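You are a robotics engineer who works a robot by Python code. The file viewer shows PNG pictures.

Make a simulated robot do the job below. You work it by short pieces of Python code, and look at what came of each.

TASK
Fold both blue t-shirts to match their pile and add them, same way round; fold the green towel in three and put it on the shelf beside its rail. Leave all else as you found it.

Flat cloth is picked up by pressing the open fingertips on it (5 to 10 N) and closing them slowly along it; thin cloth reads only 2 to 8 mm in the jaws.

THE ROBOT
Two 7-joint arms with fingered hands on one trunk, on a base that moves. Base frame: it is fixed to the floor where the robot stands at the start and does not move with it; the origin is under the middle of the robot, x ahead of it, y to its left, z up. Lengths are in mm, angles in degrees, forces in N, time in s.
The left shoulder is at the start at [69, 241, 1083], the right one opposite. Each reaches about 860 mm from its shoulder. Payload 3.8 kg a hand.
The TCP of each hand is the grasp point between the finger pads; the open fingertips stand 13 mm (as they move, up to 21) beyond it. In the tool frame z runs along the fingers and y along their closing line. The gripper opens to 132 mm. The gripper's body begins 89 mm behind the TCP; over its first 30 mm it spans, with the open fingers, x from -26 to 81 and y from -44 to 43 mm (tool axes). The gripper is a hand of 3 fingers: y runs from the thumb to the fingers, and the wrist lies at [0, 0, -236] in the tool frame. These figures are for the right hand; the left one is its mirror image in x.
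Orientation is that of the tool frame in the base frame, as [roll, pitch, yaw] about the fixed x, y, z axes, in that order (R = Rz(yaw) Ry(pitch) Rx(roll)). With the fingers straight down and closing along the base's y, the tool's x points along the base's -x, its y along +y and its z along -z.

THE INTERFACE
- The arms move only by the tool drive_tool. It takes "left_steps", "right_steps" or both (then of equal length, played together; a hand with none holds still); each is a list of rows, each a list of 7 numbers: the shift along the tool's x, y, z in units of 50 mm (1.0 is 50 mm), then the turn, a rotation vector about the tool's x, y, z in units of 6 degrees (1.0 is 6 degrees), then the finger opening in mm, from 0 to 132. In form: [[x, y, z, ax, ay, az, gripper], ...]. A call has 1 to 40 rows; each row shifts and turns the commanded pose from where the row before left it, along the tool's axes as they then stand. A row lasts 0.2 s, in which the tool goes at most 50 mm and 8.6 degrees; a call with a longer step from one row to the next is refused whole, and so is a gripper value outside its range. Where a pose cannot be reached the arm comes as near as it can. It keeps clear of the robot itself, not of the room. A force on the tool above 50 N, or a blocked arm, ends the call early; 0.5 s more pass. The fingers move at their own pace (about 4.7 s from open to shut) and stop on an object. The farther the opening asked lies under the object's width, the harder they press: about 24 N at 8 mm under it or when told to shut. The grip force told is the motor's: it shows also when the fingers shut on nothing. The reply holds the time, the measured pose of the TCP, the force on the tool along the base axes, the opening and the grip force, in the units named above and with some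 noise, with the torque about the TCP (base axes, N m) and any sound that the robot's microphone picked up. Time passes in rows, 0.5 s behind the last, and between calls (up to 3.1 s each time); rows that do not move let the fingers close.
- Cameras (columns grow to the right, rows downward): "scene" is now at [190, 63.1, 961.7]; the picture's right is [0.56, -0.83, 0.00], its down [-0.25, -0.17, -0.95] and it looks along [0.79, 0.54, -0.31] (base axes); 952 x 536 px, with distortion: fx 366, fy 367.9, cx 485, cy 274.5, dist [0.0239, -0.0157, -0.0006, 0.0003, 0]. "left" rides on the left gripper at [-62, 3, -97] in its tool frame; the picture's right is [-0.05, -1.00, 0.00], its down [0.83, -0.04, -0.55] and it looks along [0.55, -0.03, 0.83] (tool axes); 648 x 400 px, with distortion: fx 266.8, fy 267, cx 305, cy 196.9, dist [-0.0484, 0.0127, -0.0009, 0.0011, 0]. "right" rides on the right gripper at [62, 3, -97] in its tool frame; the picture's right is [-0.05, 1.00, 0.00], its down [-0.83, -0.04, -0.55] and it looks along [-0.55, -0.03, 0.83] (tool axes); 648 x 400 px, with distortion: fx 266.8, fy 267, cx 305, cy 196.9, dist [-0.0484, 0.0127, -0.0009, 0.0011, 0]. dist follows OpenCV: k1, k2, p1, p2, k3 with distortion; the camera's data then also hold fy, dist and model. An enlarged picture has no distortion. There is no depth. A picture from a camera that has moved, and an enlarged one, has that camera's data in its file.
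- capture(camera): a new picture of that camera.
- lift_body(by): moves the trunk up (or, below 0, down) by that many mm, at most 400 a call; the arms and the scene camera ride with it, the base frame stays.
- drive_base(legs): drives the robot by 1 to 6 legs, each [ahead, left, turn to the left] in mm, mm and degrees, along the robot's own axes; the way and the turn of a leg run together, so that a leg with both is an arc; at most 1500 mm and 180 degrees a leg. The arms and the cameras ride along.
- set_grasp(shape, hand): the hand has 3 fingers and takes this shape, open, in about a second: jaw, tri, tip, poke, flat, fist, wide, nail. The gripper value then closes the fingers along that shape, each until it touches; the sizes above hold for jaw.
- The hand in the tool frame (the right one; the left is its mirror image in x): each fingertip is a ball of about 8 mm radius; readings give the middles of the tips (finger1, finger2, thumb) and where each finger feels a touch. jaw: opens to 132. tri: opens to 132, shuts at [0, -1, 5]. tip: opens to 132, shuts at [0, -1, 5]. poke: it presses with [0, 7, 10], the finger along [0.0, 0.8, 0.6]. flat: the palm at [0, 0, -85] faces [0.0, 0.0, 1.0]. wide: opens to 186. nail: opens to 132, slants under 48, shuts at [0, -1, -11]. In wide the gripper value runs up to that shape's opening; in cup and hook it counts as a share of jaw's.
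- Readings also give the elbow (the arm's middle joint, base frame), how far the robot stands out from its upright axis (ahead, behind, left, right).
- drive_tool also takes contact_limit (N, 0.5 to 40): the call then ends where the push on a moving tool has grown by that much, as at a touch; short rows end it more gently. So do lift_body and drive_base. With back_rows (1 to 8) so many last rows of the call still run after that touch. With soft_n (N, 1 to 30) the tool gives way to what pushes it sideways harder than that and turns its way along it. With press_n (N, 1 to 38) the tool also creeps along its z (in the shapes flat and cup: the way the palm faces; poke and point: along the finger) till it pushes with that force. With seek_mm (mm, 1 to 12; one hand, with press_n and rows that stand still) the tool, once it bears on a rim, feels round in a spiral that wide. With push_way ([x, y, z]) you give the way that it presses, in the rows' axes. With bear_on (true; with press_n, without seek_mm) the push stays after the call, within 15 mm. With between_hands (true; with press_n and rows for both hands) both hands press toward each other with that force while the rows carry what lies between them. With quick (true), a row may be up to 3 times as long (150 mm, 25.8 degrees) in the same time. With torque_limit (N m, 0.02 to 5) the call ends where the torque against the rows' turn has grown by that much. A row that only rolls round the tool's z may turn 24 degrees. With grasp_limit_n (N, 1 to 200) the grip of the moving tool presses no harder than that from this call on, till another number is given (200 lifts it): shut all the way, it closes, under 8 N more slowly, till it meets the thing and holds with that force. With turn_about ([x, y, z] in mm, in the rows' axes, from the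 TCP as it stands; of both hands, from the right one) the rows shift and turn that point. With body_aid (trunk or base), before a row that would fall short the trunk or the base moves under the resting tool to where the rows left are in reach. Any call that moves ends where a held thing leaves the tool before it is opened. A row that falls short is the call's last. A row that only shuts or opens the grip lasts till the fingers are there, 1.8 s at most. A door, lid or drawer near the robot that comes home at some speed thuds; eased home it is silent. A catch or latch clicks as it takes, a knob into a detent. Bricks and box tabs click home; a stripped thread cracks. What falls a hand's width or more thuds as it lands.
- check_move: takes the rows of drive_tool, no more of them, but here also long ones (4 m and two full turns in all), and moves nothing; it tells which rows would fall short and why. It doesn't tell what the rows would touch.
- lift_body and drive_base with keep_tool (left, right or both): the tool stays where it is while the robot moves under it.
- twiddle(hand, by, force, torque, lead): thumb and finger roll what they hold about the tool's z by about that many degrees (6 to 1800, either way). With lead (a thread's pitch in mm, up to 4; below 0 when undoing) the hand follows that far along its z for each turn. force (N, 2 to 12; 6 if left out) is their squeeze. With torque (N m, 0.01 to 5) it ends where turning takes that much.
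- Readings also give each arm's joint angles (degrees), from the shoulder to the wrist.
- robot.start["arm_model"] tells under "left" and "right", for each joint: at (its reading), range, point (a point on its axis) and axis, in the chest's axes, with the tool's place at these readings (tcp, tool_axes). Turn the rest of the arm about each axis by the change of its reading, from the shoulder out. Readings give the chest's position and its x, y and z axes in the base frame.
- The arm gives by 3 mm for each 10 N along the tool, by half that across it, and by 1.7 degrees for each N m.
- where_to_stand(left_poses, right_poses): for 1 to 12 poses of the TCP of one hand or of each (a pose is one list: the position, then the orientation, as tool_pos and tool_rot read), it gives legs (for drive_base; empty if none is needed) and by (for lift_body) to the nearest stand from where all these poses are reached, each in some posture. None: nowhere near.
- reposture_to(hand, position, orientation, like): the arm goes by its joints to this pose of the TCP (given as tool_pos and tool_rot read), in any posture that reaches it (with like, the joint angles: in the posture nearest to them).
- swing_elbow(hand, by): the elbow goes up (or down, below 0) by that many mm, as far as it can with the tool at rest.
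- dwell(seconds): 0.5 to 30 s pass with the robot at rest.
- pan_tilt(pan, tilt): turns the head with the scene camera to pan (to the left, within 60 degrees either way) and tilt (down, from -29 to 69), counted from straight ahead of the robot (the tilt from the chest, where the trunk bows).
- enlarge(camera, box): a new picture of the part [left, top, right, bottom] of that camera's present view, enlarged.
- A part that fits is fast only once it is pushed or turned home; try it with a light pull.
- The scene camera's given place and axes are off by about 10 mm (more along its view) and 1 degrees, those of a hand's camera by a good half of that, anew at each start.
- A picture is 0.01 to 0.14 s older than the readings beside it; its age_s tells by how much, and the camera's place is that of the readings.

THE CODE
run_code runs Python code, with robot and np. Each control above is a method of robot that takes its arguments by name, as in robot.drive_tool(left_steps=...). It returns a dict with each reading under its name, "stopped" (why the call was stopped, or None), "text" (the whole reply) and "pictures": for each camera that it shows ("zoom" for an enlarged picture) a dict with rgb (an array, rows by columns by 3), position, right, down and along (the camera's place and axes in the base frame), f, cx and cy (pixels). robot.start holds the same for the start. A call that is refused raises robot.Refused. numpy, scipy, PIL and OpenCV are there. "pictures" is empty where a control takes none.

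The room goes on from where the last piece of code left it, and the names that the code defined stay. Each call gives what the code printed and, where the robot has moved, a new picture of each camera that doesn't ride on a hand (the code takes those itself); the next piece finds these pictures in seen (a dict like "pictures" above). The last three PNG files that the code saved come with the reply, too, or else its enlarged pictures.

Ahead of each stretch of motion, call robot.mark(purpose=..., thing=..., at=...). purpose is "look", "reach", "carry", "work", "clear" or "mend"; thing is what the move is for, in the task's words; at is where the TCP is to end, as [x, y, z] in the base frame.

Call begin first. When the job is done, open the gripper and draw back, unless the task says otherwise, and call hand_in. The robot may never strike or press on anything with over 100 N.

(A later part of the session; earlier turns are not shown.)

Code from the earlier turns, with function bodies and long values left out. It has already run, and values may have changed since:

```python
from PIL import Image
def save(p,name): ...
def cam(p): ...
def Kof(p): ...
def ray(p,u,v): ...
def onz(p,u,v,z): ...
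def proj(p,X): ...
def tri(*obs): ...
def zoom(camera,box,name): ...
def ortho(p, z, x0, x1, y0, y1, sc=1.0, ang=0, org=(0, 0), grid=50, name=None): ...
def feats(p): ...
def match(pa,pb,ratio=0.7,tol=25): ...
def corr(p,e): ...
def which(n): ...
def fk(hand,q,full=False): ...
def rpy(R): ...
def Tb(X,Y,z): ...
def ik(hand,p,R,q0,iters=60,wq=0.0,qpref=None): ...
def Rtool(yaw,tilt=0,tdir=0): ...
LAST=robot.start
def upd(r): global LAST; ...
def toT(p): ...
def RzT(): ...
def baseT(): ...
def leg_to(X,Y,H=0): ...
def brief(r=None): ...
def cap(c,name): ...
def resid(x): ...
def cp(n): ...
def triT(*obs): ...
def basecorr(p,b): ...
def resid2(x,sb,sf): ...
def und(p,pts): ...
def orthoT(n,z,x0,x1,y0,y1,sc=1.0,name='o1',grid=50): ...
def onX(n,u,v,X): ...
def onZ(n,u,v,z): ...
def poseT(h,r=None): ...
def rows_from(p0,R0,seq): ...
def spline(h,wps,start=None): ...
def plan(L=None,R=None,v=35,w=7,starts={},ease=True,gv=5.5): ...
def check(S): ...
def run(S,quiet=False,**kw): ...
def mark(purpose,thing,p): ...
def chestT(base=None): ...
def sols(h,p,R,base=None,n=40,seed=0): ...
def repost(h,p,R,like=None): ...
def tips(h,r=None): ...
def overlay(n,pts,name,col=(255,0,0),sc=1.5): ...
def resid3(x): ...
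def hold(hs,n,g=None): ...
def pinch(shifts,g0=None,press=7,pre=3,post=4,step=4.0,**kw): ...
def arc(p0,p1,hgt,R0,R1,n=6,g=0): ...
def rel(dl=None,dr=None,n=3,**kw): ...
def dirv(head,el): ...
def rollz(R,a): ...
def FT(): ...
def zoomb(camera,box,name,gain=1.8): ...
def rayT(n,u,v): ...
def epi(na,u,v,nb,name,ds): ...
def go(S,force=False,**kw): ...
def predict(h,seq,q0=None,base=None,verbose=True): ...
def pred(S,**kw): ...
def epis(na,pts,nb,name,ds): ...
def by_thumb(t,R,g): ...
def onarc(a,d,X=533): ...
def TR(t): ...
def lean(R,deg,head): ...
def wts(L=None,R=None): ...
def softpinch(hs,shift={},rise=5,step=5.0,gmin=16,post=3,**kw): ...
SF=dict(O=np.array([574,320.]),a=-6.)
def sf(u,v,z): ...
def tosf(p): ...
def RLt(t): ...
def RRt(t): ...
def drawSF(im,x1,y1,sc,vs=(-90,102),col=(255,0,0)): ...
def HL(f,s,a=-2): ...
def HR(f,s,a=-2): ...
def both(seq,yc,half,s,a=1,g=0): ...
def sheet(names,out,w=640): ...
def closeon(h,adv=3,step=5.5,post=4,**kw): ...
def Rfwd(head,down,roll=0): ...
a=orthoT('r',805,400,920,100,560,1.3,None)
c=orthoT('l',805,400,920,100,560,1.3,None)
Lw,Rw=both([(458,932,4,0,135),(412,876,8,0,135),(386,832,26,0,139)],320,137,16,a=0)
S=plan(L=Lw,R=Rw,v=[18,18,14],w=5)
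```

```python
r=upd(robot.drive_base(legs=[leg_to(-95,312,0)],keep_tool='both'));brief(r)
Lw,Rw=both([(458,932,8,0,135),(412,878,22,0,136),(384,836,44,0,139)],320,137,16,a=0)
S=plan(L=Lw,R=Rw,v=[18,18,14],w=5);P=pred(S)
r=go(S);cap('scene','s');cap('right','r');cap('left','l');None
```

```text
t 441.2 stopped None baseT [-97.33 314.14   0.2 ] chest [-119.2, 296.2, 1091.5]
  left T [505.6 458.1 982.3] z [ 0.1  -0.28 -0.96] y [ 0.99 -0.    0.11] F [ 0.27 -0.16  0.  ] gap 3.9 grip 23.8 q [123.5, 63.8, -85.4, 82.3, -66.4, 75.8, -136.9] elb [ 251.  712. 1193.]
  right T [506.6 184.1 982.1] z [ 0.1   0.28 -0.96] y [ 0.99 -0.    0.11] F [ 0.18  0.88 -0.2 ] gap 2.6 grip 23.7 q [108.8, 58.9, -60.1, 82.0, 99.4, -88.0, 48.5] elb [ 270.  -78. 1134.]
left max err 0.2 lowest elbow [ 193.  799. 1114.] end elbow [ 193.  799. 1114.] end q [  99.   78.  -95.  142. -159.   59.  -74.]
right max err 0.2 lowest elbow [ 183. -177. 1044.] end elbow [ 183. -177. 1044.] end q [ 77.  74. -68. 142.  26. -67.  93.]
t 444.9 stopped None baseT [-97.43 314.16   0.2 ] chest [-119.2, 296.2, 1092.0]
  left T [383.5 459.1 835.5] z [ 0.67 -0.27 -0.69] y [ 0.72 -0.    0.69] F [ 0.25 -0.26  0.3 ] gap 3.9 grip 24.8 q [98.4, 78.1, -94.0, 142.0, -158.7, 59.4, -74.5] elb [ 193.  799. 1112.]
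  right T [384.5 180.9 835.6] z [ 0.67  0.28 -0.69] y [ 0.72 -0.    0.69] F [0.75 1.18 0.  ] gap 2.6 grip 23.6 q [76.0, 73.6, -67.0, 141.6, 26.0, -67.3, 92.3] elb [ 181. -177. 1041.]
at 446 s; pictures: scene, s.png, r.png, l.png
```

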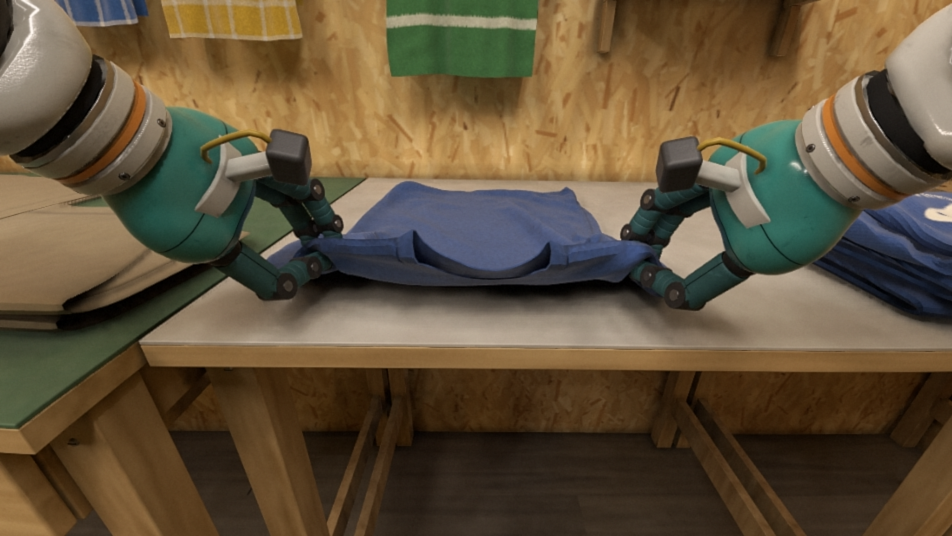

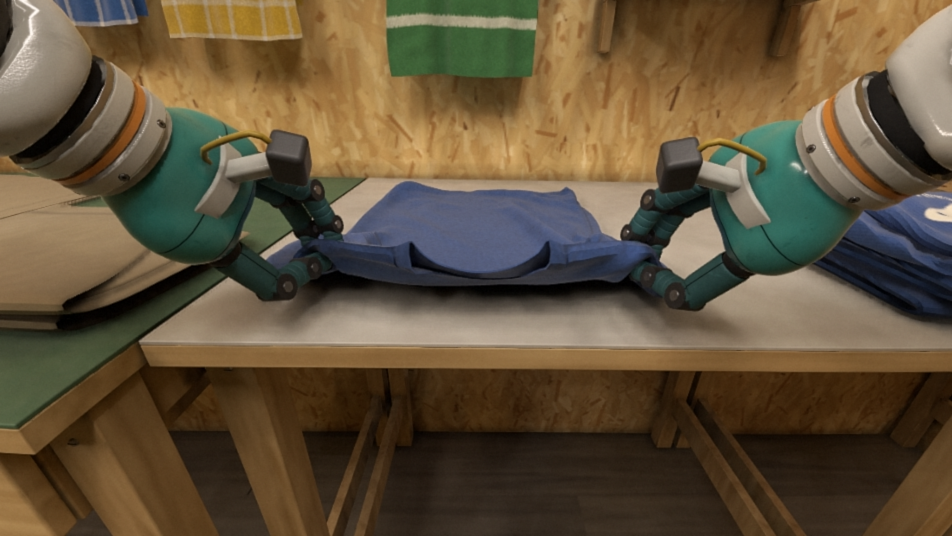

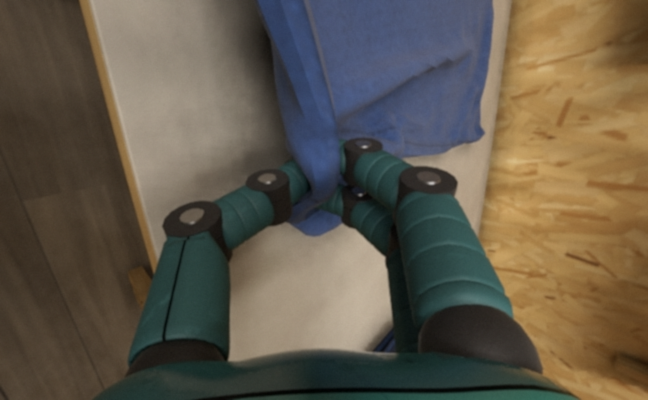

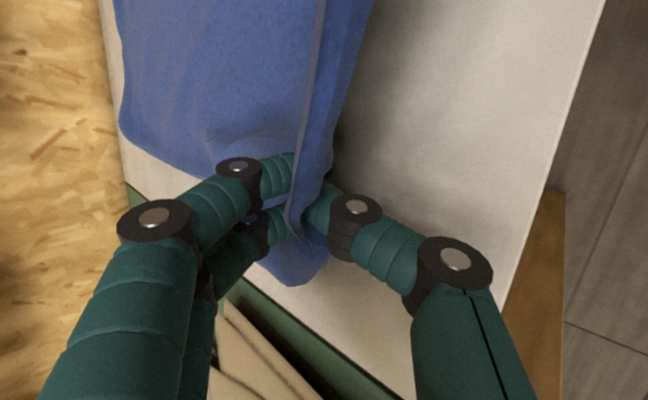

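```python
Lw,Rw=both([(382,833,43,26,139),(372,839,35,46,143),(366,885,24,54,150),(430,965,14,56,160)],320,137,16,a=0)
S=plan(L=Lw,R=Rw,v=28,w=6,gv=6);P=pred(S)
mark('clear','second blue t-shirt',Rw[-1][0])
r=go(S);cap('scene','s');cap('right','r');cap('left','l')
a=orthoT('r',808,280,880,40,600,1.1,None);c=orthoT('l',808,280,880,40,600,1.1,None)
Image.fromarray(np.clip(np.concatenate([a,c],1)*1.4,0,255).astype(np.uint8)).save('o1.png')
```

```text
left max err 0.1 lowest elbow [ 193.  799. 1111.] end elbow [ 189.  778. 1207.] end q [ 126.   80.  -91.  112.  -75.   63. -124.]
right max err 0.0 lowest elbow [ 182. -177. 1040.] end elbow [ 212. -152. 1138.] end q [103.  75. -59. 112.  96. -77.  60.]
t 449.2 stopped None baseT [-97.43 314.16   0.2 ] chest [-119.5, 296.0, 1092.2]
  left T [429.9 480.  966.4] z [ 0.23 -0.28 -0.93] y [ 0.97 -0.    0.24] F [ 0.55 -0.31 -0.2 ] gap 54.1 grip 0.0 q [124.2, 80.0, -88.2, 111.9, -75.7, 64.0, -124.3] elb [ 189.  780. 1203.]
  right T [429.7 160.7 965.5] z [ 0.24  0.28 -0.93] y [0.97 0.   0.25] F [-0.06  1.24  0.  ] gap 53.8 grip 0.0 q [102.1, 74.9, -58.4, 112.1, 95.2, -77.7, 60.5] elb [ 212. -152. 1136.]
at 449 s; pictures: scene, r.png, l.png, o1.png
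```

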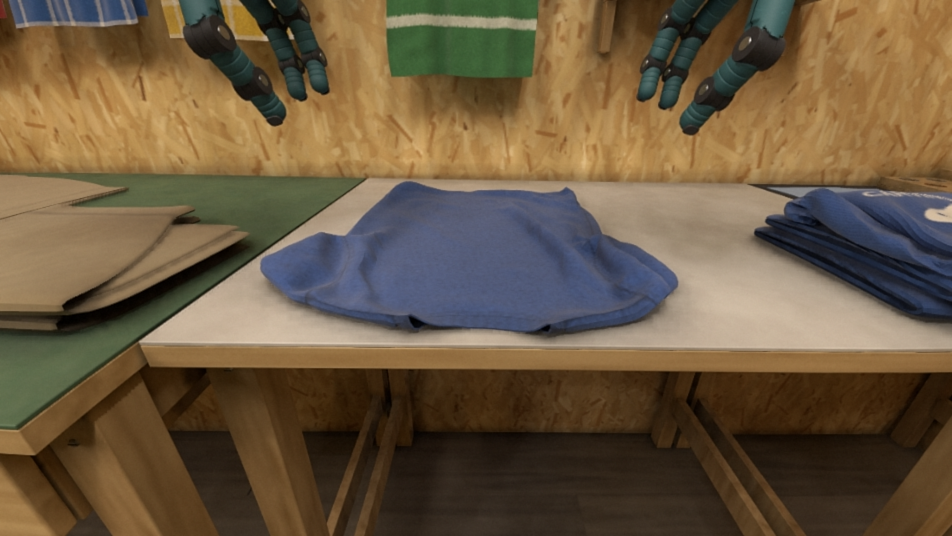

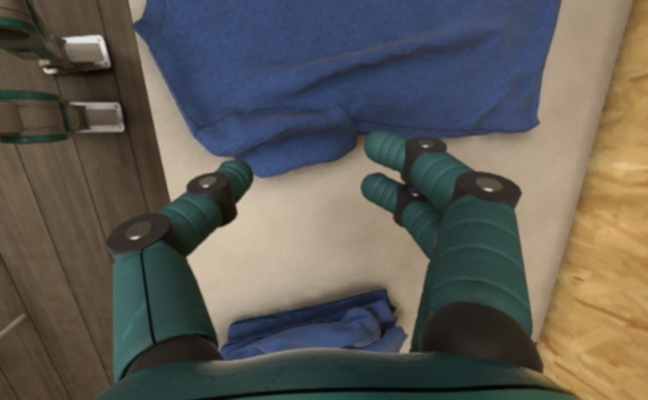

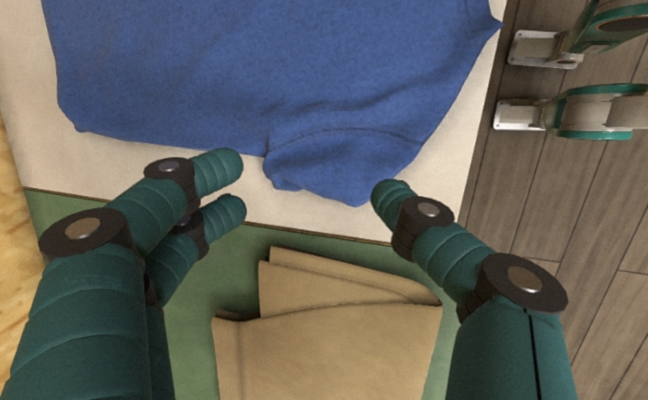

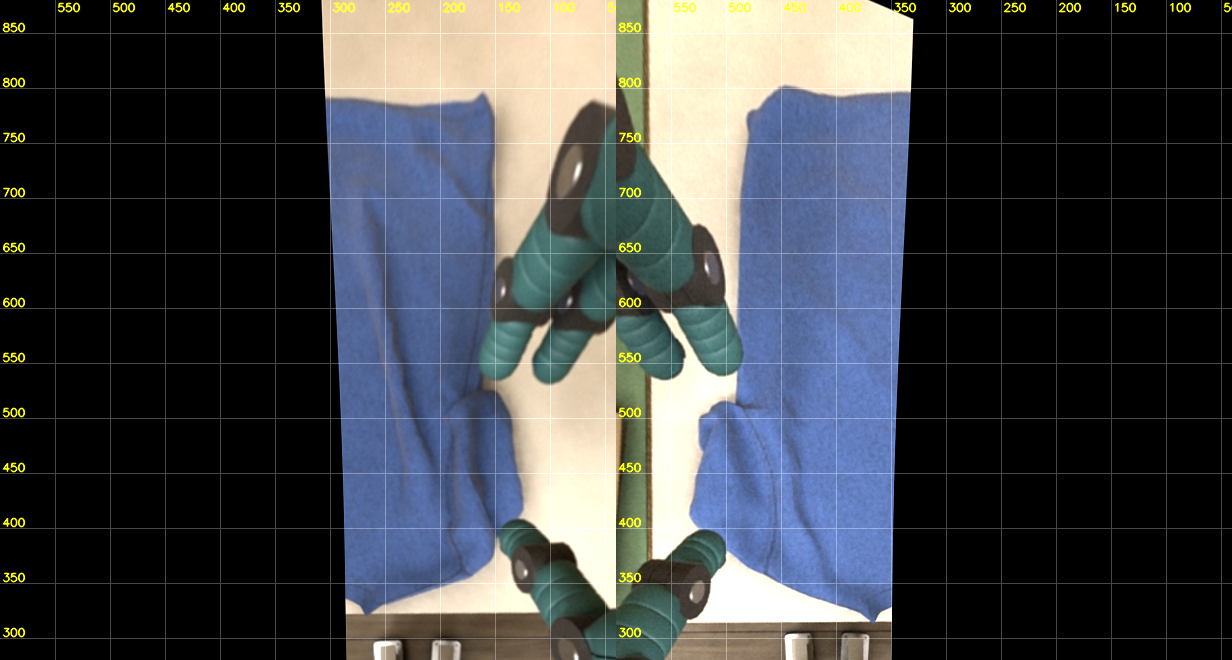

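```python
zoomb('right',[180,60,380,200],'zr',2.2);zoomb('scene',[560,170,700,335],'zs',2.0);zoomb('left',[230,90,440,220],'zl',2.2);None
```

```text
at 449 s; pictures: zr.png, zs.png, zl.png
```

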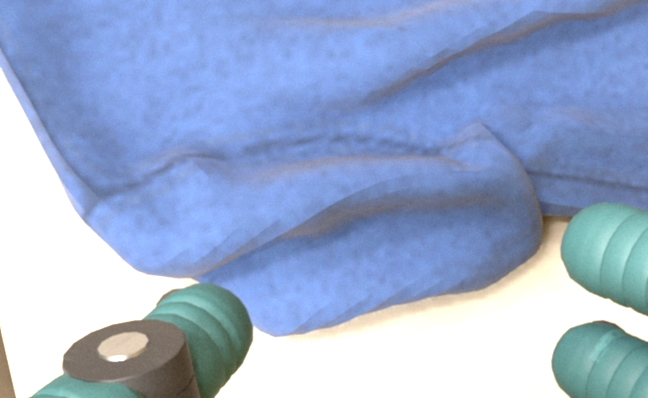

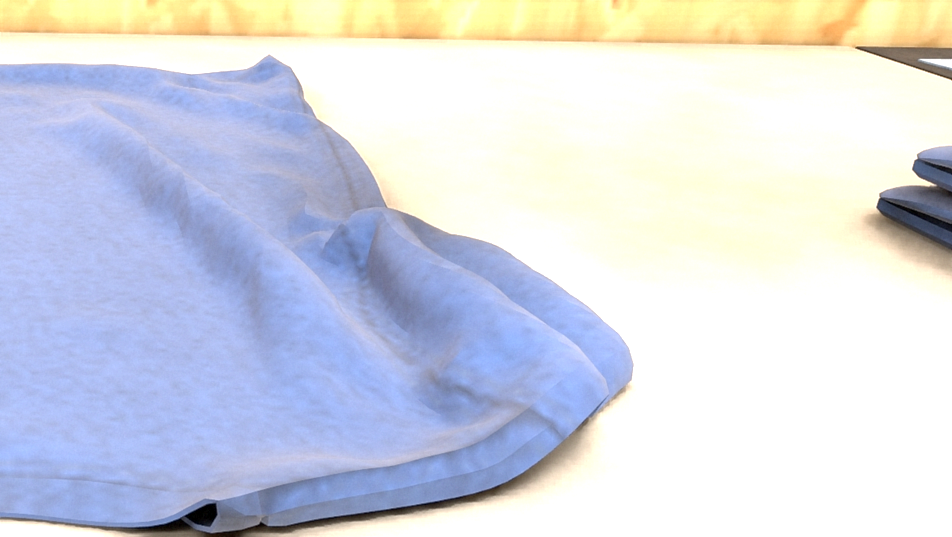

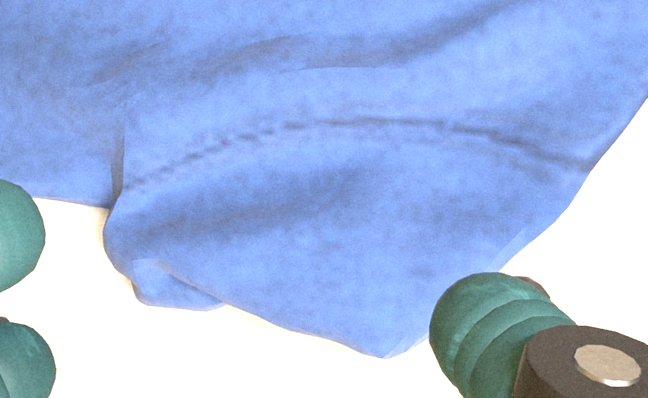

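```python
zoomb('right',[240,115,370,190],'zr',1.5);zoomb('scene',[600,225,700,320],'zs',1.5);zoomb('scene',[250,215,370,320],'zs2',1.5);None
```

```text
at 449 s; pictures: zr.png, zs.png, zs2.png
```

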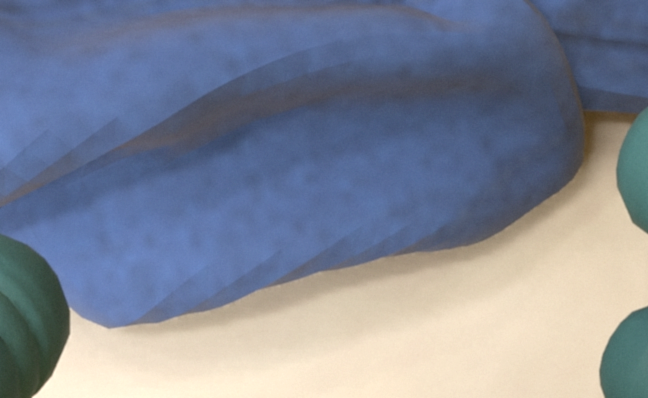

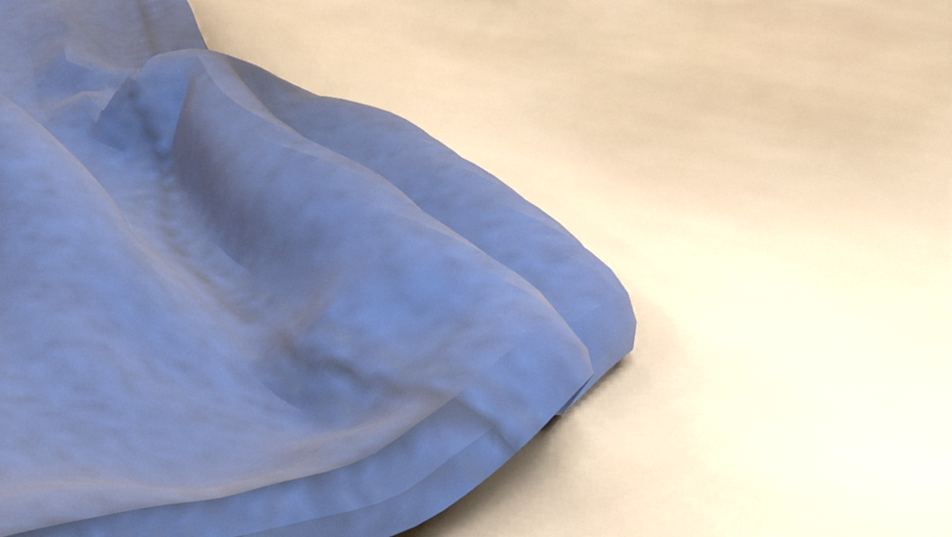

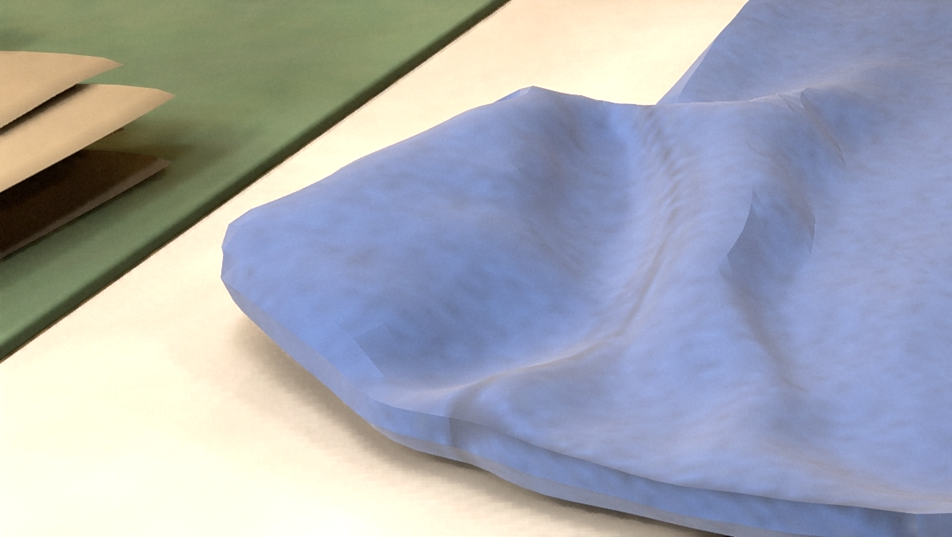

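```python
mark('reach','right side of the second blue t-shirt',(768,165,817))
r=upd(robot.drive_base(legs=[leg_to(128,310,0)]));brief(r)
def HY(f=0,s=0,a=0): return lean(Rtool(90+a,s,90+a),f,a)   # closing along Y, thumb on the -Y side; s>0 leans the fingers toward +Y, f forward
Lw=[((520,300,930),lean(Rtool(45,8,-90),4,0),44),((445,172,872),HY(0,-3),40)]
Rw=[((715,160,925),lean(Rtool(45,10,90),12,0),44),((766,166,870),HY(10,5),40)]
S=plan(L=Lw,R=Rw,v=32,w=7.5);P=pred(S)
r=go(S);cap('scene','s');cap('right','r');cap('left','l');None
```

```text
t 451.3 stopped None baseT [133.14 311.73  -0.1 ] chest [103.1, 336.1, 1092.1]
  left T [656.8 474.2 965.2] z [ 0.23 -0.28 -0.93] y [ 0.97 -0.    0.24] F [ 0.63  0.08 -0.1 ] gap 54.1 grip 0.1 q [124.2, 80.0, -88.3, 112.0, -75.9, 63.9, -124.2] elb [ 416.  775. 1203.]
  right T [654.4 154.8 964.9] z [ 0.23  0.28 -0.93] y [0.97 0.   0.24] F [0.51 1.02 0.1 ] gap 53.8 grip 0.0 q [102.1, 74.7, -58.5, 112.0, 95.4, -78.0, 60.5] elb [ 438. -156. 1136.]
left max err 0.1 lowest elbow [ 421.  770. 1205.] end elbow [ 502.  454. 1224.] end q [139.  19. -95. 105. -72.  62.  18.]
right max err 0.3 lowest elbow [ 508.  -61. 1096.] end elbow [ 508.  -61. 1096.] end q [104.  53. -69.  79.  85. -81. -41.]
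t 454.7 stopped None baseT [133.56 311.75  -0.1 ] chest [103.2, 336.2, 1091.2]
  left T [444.3 172.4 872.4] z [-0.   -0.05 -1.  ] y [-0.01  1.   -0.05] F [0.33 0.14 0.7 ] gap 40.3 grip 0.1 q [139.0, 19.6, -95.0, 104.6, -72.1, 62.6, 18.4] elb [ 502.  455. 1223.]
  right T [765.5 166.2 870.1] z [ 0.17  0.09 -0.98] y [-0.01  1.    0.08] F [-0.14  0.33  0.  ] gap 40.6 grip 0.0 q [103.8, 52.6, -68.6, 79.0, 84.8, -81.5, -40.8] elb [ 509.  -60. 1094.]
at 455 s; pictures: scene, s.png, r.png, l.png
```

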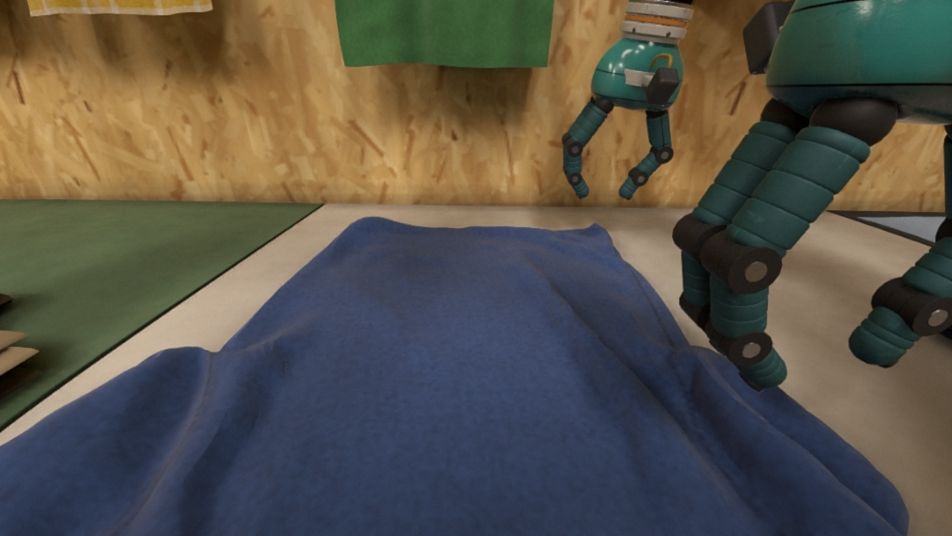

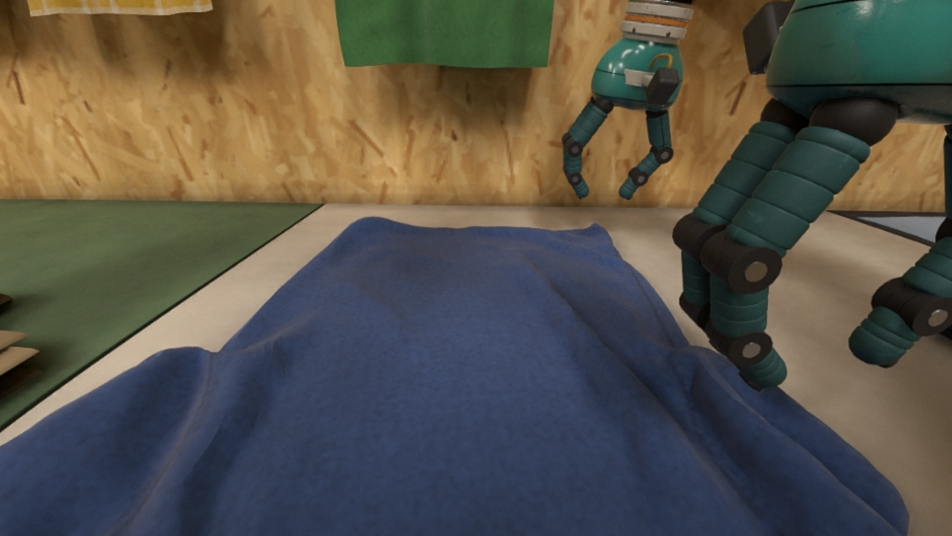

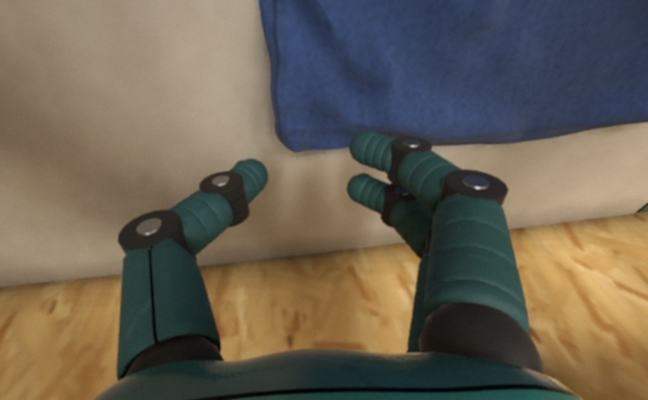

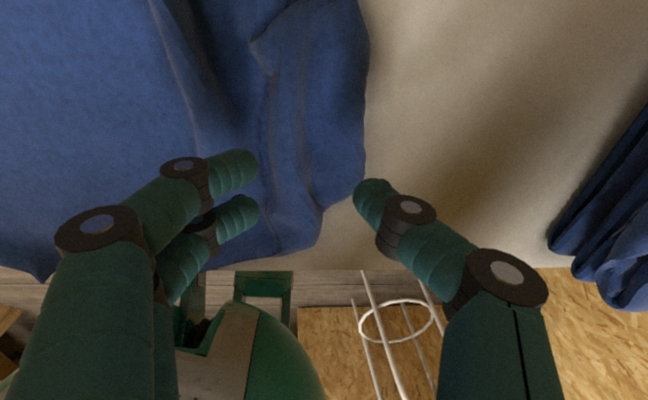

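```python
a=orthoT('r',808,660,860,100,300,2.5,None,grid=20);c=orthoT('l',818,340,540,100,300,2.5,None,grid=20)
Image.fromarray(np.clip(np.concatenate([a,c],1)*1.8,0,255).astype(np.uint8)).save('o1.png')
print(triT(('r',293,150),('s',596,223)),triT(('l',250,42),('s',672,350)),triT(('l',352,192),('s',907,512)))
epis('s',[(740,398),(800,443),(860,490)],'l','l',list(range(180,320,10)))
```

```text
(array([784., 163., 821.]), [1.6, 1.6]) (array([499., 199., 831.]), [0.4, 0.4]) (array([411., 136., 814.]), [0.6, 0.6])
(740, 398) [316. 318. 969.] [ 0.6  -0.56 -0.57]
(800, 443) [316. 318. 969.] [ 0.5  -0.63 -0.59]
(860, 490) [316. 318. 969.] [ 0.42 -0.68 -0.61]
at 455 s; pictures: o1.png, le.png
```

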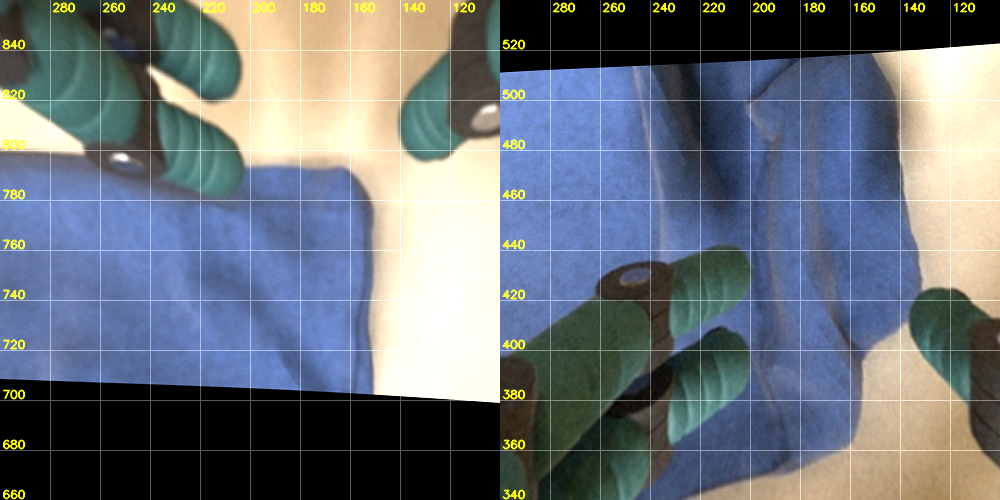

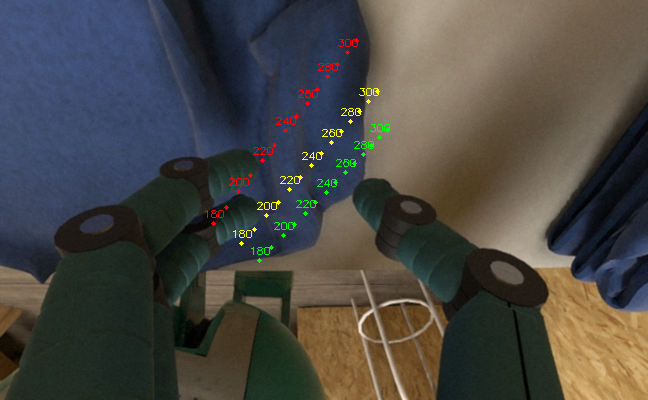

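```python
S=plan(L=[((436,175,823),HY(0,0),38)],R=[((765,166,817.5),HY(9,5),40)],v=20);P=pred(S)
r=go(S);cap('right','r');cap('left','l');print(tips('left'),tips('right'))
```

```text
left max err 0.1 lowest elbow [ 503.  431. 1198.] end elbow [ 503.  431. 1198.] end q [136.  14. -99. 103. -76.  61.  21.]
right max err 0.3 lowest elbow [ 509.  -57. 1068.] end elbow [ 509.  -57. 1068.] end q [100.  51. -70.  77.  83. -77. -42.]
t 455.9 stopped None baseT [133.56 311.75  -0.1 ] chest [102.9, 336.0, 1091.8]
  left T [436.1 174.  823.1] z [ 0.01 -0.01 -1.  ] y [ 0.01  1.   -0.01] F [ 0.35 -0.28  0.4 ] gap 38.2 grip 0.0 q [136.0, 14.4, -99.1, 103.3, -76.4, 60.7, 21.0] elb [ 503.  432. 1198.]
  right T [765.5 165.9 817.3] z [ 0.16  0.09 -0.98] y [-0.02  1.    0.09] F [-0.08  0.63  0.1 ] gap 40.6 grip 0.0 q [99.8, 50.8, -71.0, 77.4, 82.7, -76.4, -41.6] elb [ 509.  -57. 1070.]
[[448.07 201.45 818.22]
 [424.07 201.17 817.99]
 [435.87 145.71 819.25]] [[754.67 194.38 812.57]
 [777.4  194.01 816.09]
 [766.72 136.39 810.18]]
at 456 s; pictures: scene, r.png, l.png
```

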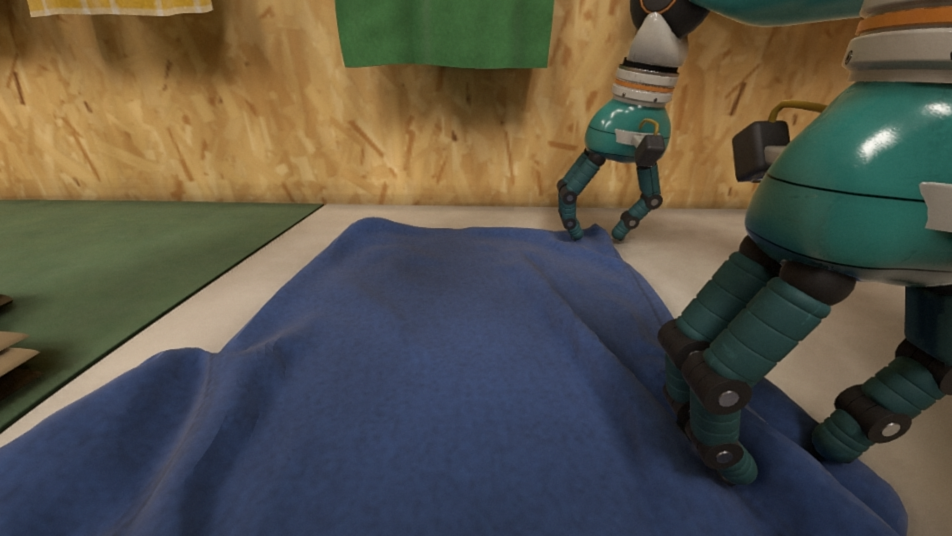

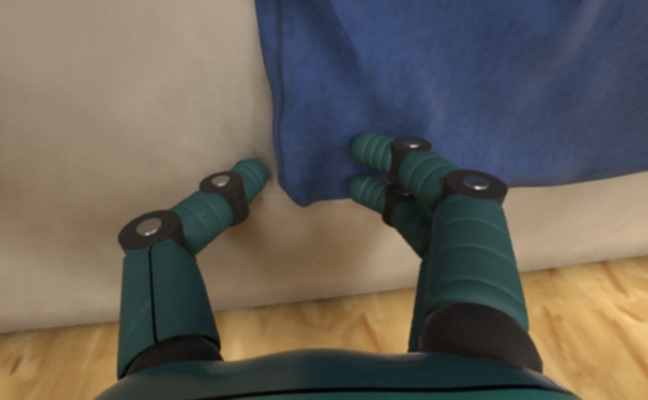

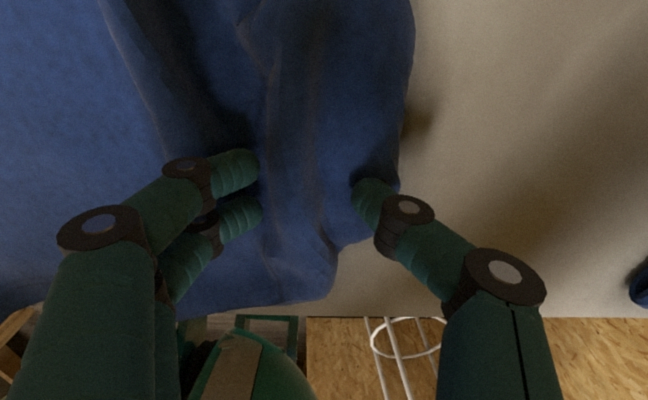

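```python
mark('work','fold the right side of the second blue t-shirt',(765,262,830))
r=softpinch(['left','right'],shift={'left':(0,0,-3),'right':(0,8,-2)},rise=6);cap('right','r');cap('left','l');print(LAST['left_fingertips'],LAST['right_fingertips'])
```

```text
t 458.2 stopped None baseT [133.56 311.75  -0.1 ] chest [102.9, 336.0, 1091.8]
  left T [436.1 174.4 827.7] z [ 0.01 -0.01 -1.  ] y [ 0.01  1.   -0.01] F [ 0.1  -0.02  0.2 ] gap 8.3 grip 23.9 q [136.4, 14.7, -98.7, 103.5, -76.0, 61.1, 20.9] elb [ 502.  433. 1200.]
  right T [765.8 170.3 823.1] z [ 0.16  0.09 -0.98] y [-0.02  1.    0.09] F [-0.08  0.63 -0.2 ] gap 8.1 grip 23.9 q [100.4, 50.5, -70.7, 77.4, 82.8, -77.1, -41.2] elb [ 510.  -55. 1073.]
[[-12.6, 8.7, 3.1], [12.2, 7.9, 3.3], [0.4, -5.0, 0.0]] [[11.0, 8.5, 3.4], [-12.6, 9.3, 3.0], [-0.6, -4.4, -0.3]]
at 458 s; pictures: scene, r.png, l.png
```

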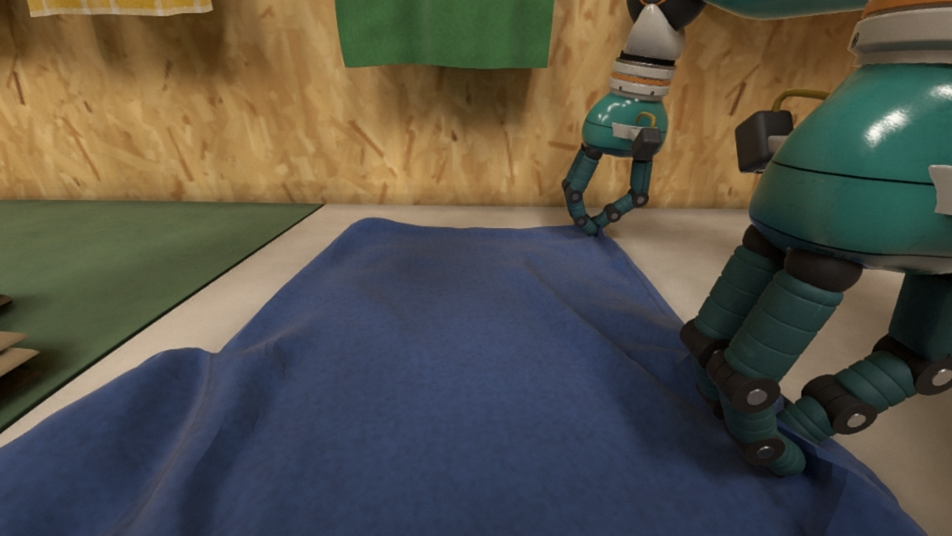

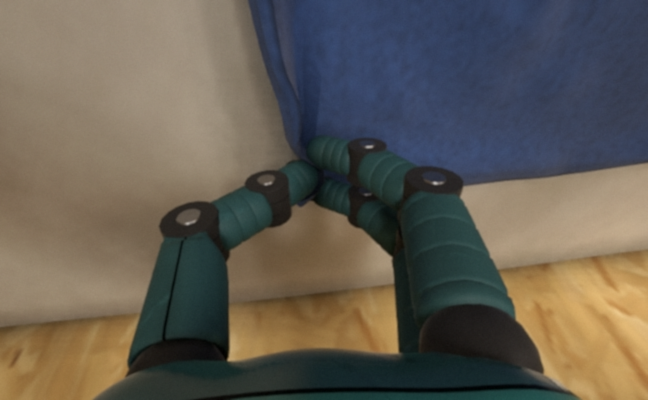

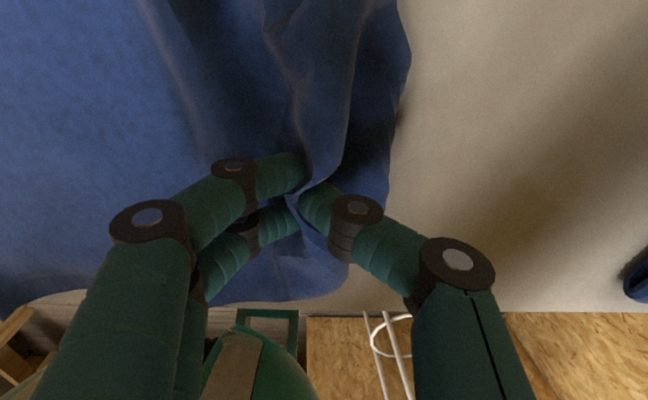

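```python
Lw=[((436,172,850),HY(0,-6),0),((436,205,873),HY(0,-17),0),((436,245,866),HY(0,-30),0),((436,272,838),HY(0,-40),0)]
Rw=[((765,177,848),HY(10,1),0),((765,208,869),HY(11,-5),0),((765,245,860),HY(12,-12),0),((765,268,831),HY(12,-18),0)]
S=plan(L=Lw,R=Rw,v=18,w=5);P=pred(S)
r=go(S);cap('right','r');cap('left','l');cap('scene','s')
a=orthoT('r',806,300,860,130,420,1.3,None);b=orthoT('s',806,300,860,130,420,1.3,None);c=orthoT('l',806,300,860,130,420,1.3,None)
SF.update(O=(574,319),a=0)
Image.fromarray(np.clip(np.concatenate([drawSF(x,860,420,1.3,(-97,97)) for x in (a,b,c)],1)*1.5,0,255).astype(np.uint8)).save('o1.png')
```

```text
left max err 0.1 lowest elbow [ 500.  689. 1142.] end elbow [ 500.  689. 1142.] end q [ 115.   57. -103.  141. -128.   31.   37.]
right max err 0.3 lowest elbow [ 511.  -52. 1078.] end elbow [ 536.  107. 1087.] end q [113.  23. -82.  57.  73. -92. -29.]
t 460.9 stopped None baseT [133.56 311.75  -0.1 ] chest [102.8, 336.2, 1092.0]
  left T [436.1 272.3 838.2] z [ 0.   -0.64 -0.77] y [-0.    0.77 -0.64] F [ 0.76 -0.26  0.3 ] gap 7.8 grip 23.9 q [114.7, 57.3, -101.7, 140.7, -127.6, 31.7, 36.1] elb [ 500.  690. 1140.]
  right T [765.6 267.8 831.3] z [ 0.2  -0.31 -0.93] y [ 0.06  0.95 -0.3 ] F [ 0.18  0.37 -0.4 ] gap 7.8 grip 24.0 q [112.5, 23.5, -81.7, 57.1, 73.5, -92.1, -29.6] elb [ 536.  107. 1087.]
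at 462 s; pictures: scene, l.png, s.png, o1.png
```

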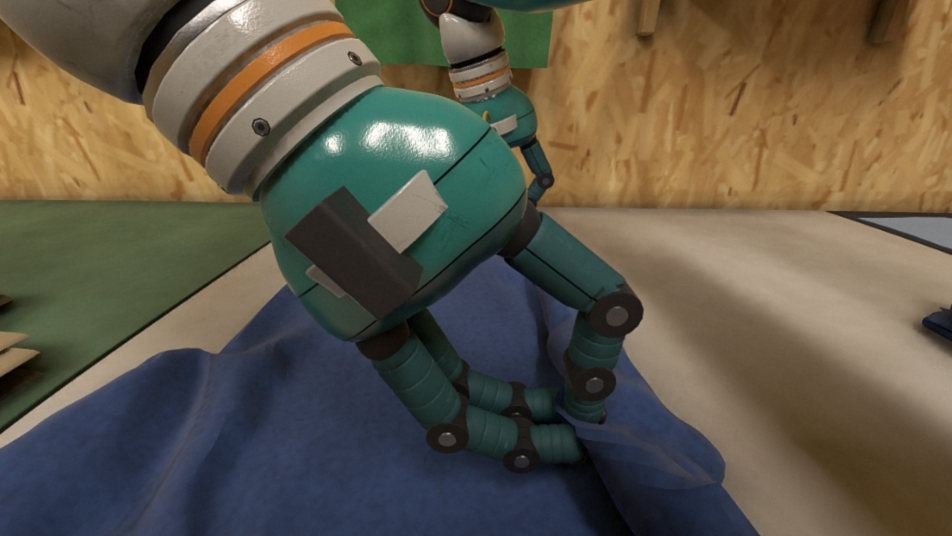

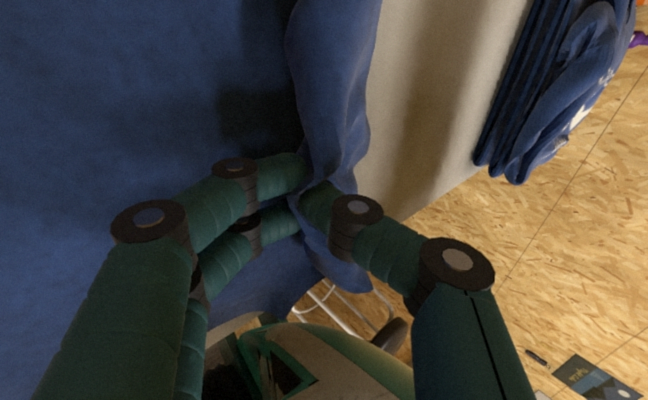

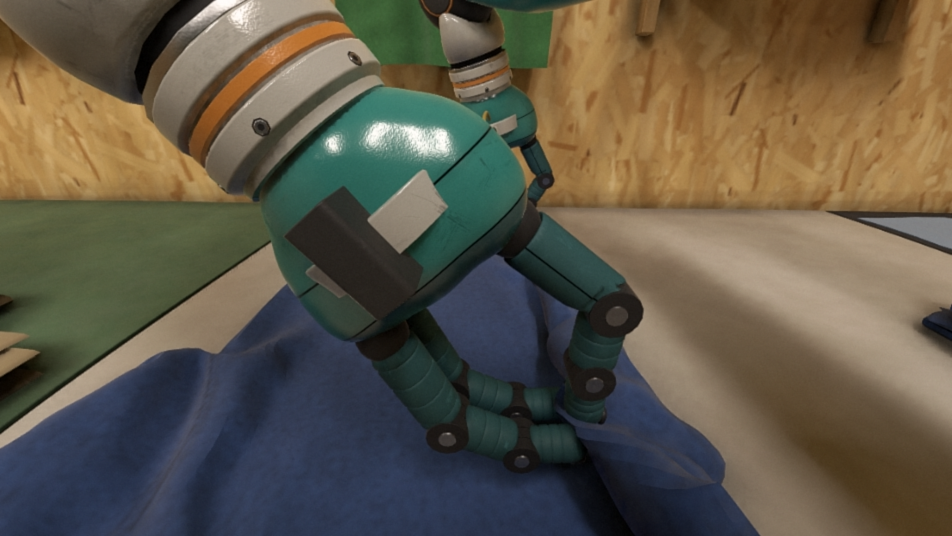

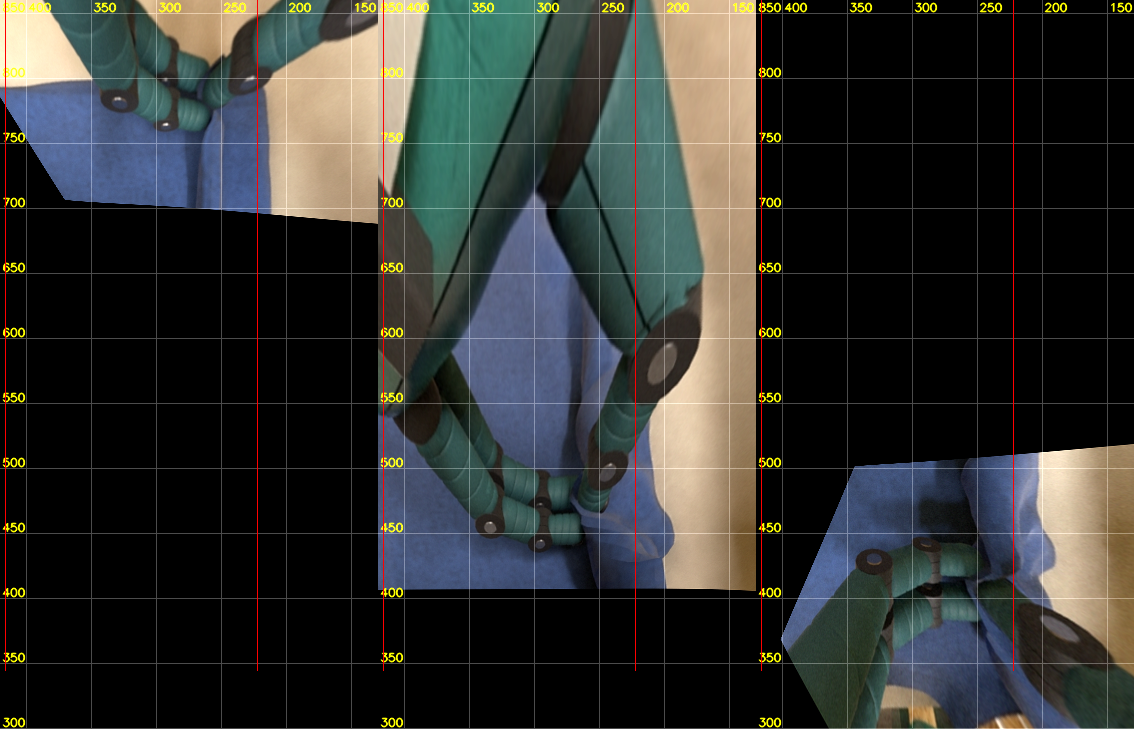

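```python
S=plan(L=[((436,302,836),HY(0,-28),0)],R=[((765,281,827),HY(12,-16),0)],v=14,w=4);P=pred(S)
r=go(S);cap('right','r');cap('left','l');cap('scene','s')
a=orthoT('r',806,300,860,130,420,1.3,None);b=orthoT('s',806,300,860,130,420,1.3,None);c=orthoT('l',806,300,860,130,420,1.3,None)
Image.fromarray(np.clip(np.concatenate([drawSF(x,860,420,1.3,(-97,97)) for x in (a,b,c)],1)*1.5,0,255).astype(np.uint8)).save('o1.png')
```

```text
left max err 0.2 lowest elbow [ 500.  687. 1148.] end elbow [ 500.  669. 1186.] end q [ 125.   56. -107.  141. -113.   37.   31.]
right max err 0.0 lowest elbow [ 535.  112. 1084.] end elbow [ 535.  112. 1084.] end q [112.  22. -81.  56.  74. -91. -30.]
t 463.4 stopped None baseT [133.56 311.75  -0.1 ] chest [102.9, 336.1, 1092.0]
  left T [436.1 302.5 836.3] z [-0.   -0.47 -0.88] y [ 0.    0.88 -0.47] F [ 0.51 -0.51 -0.4 ] gap 7.8 grip 24.5 q [125.9, 55.4, -107.4, 140.7, -112.7, 36.2, 30.7] elb [ 500.  668. 1189.]
  right T [765.1 281.3 826.8] z [ 0.2  -0.28 -0.94] y [ 0.06  0.96 -0.27] F [ 0.24  0.67 -0.2 ] gap 7.8 grip 24.1 q [112.2, 22.0, -81.0, 55.7, 73.5, -90.9, -29.7] elb [ 535.  114. 1084.]
at 464 s; pictures: scene, l.png, s.png, o1.png
```

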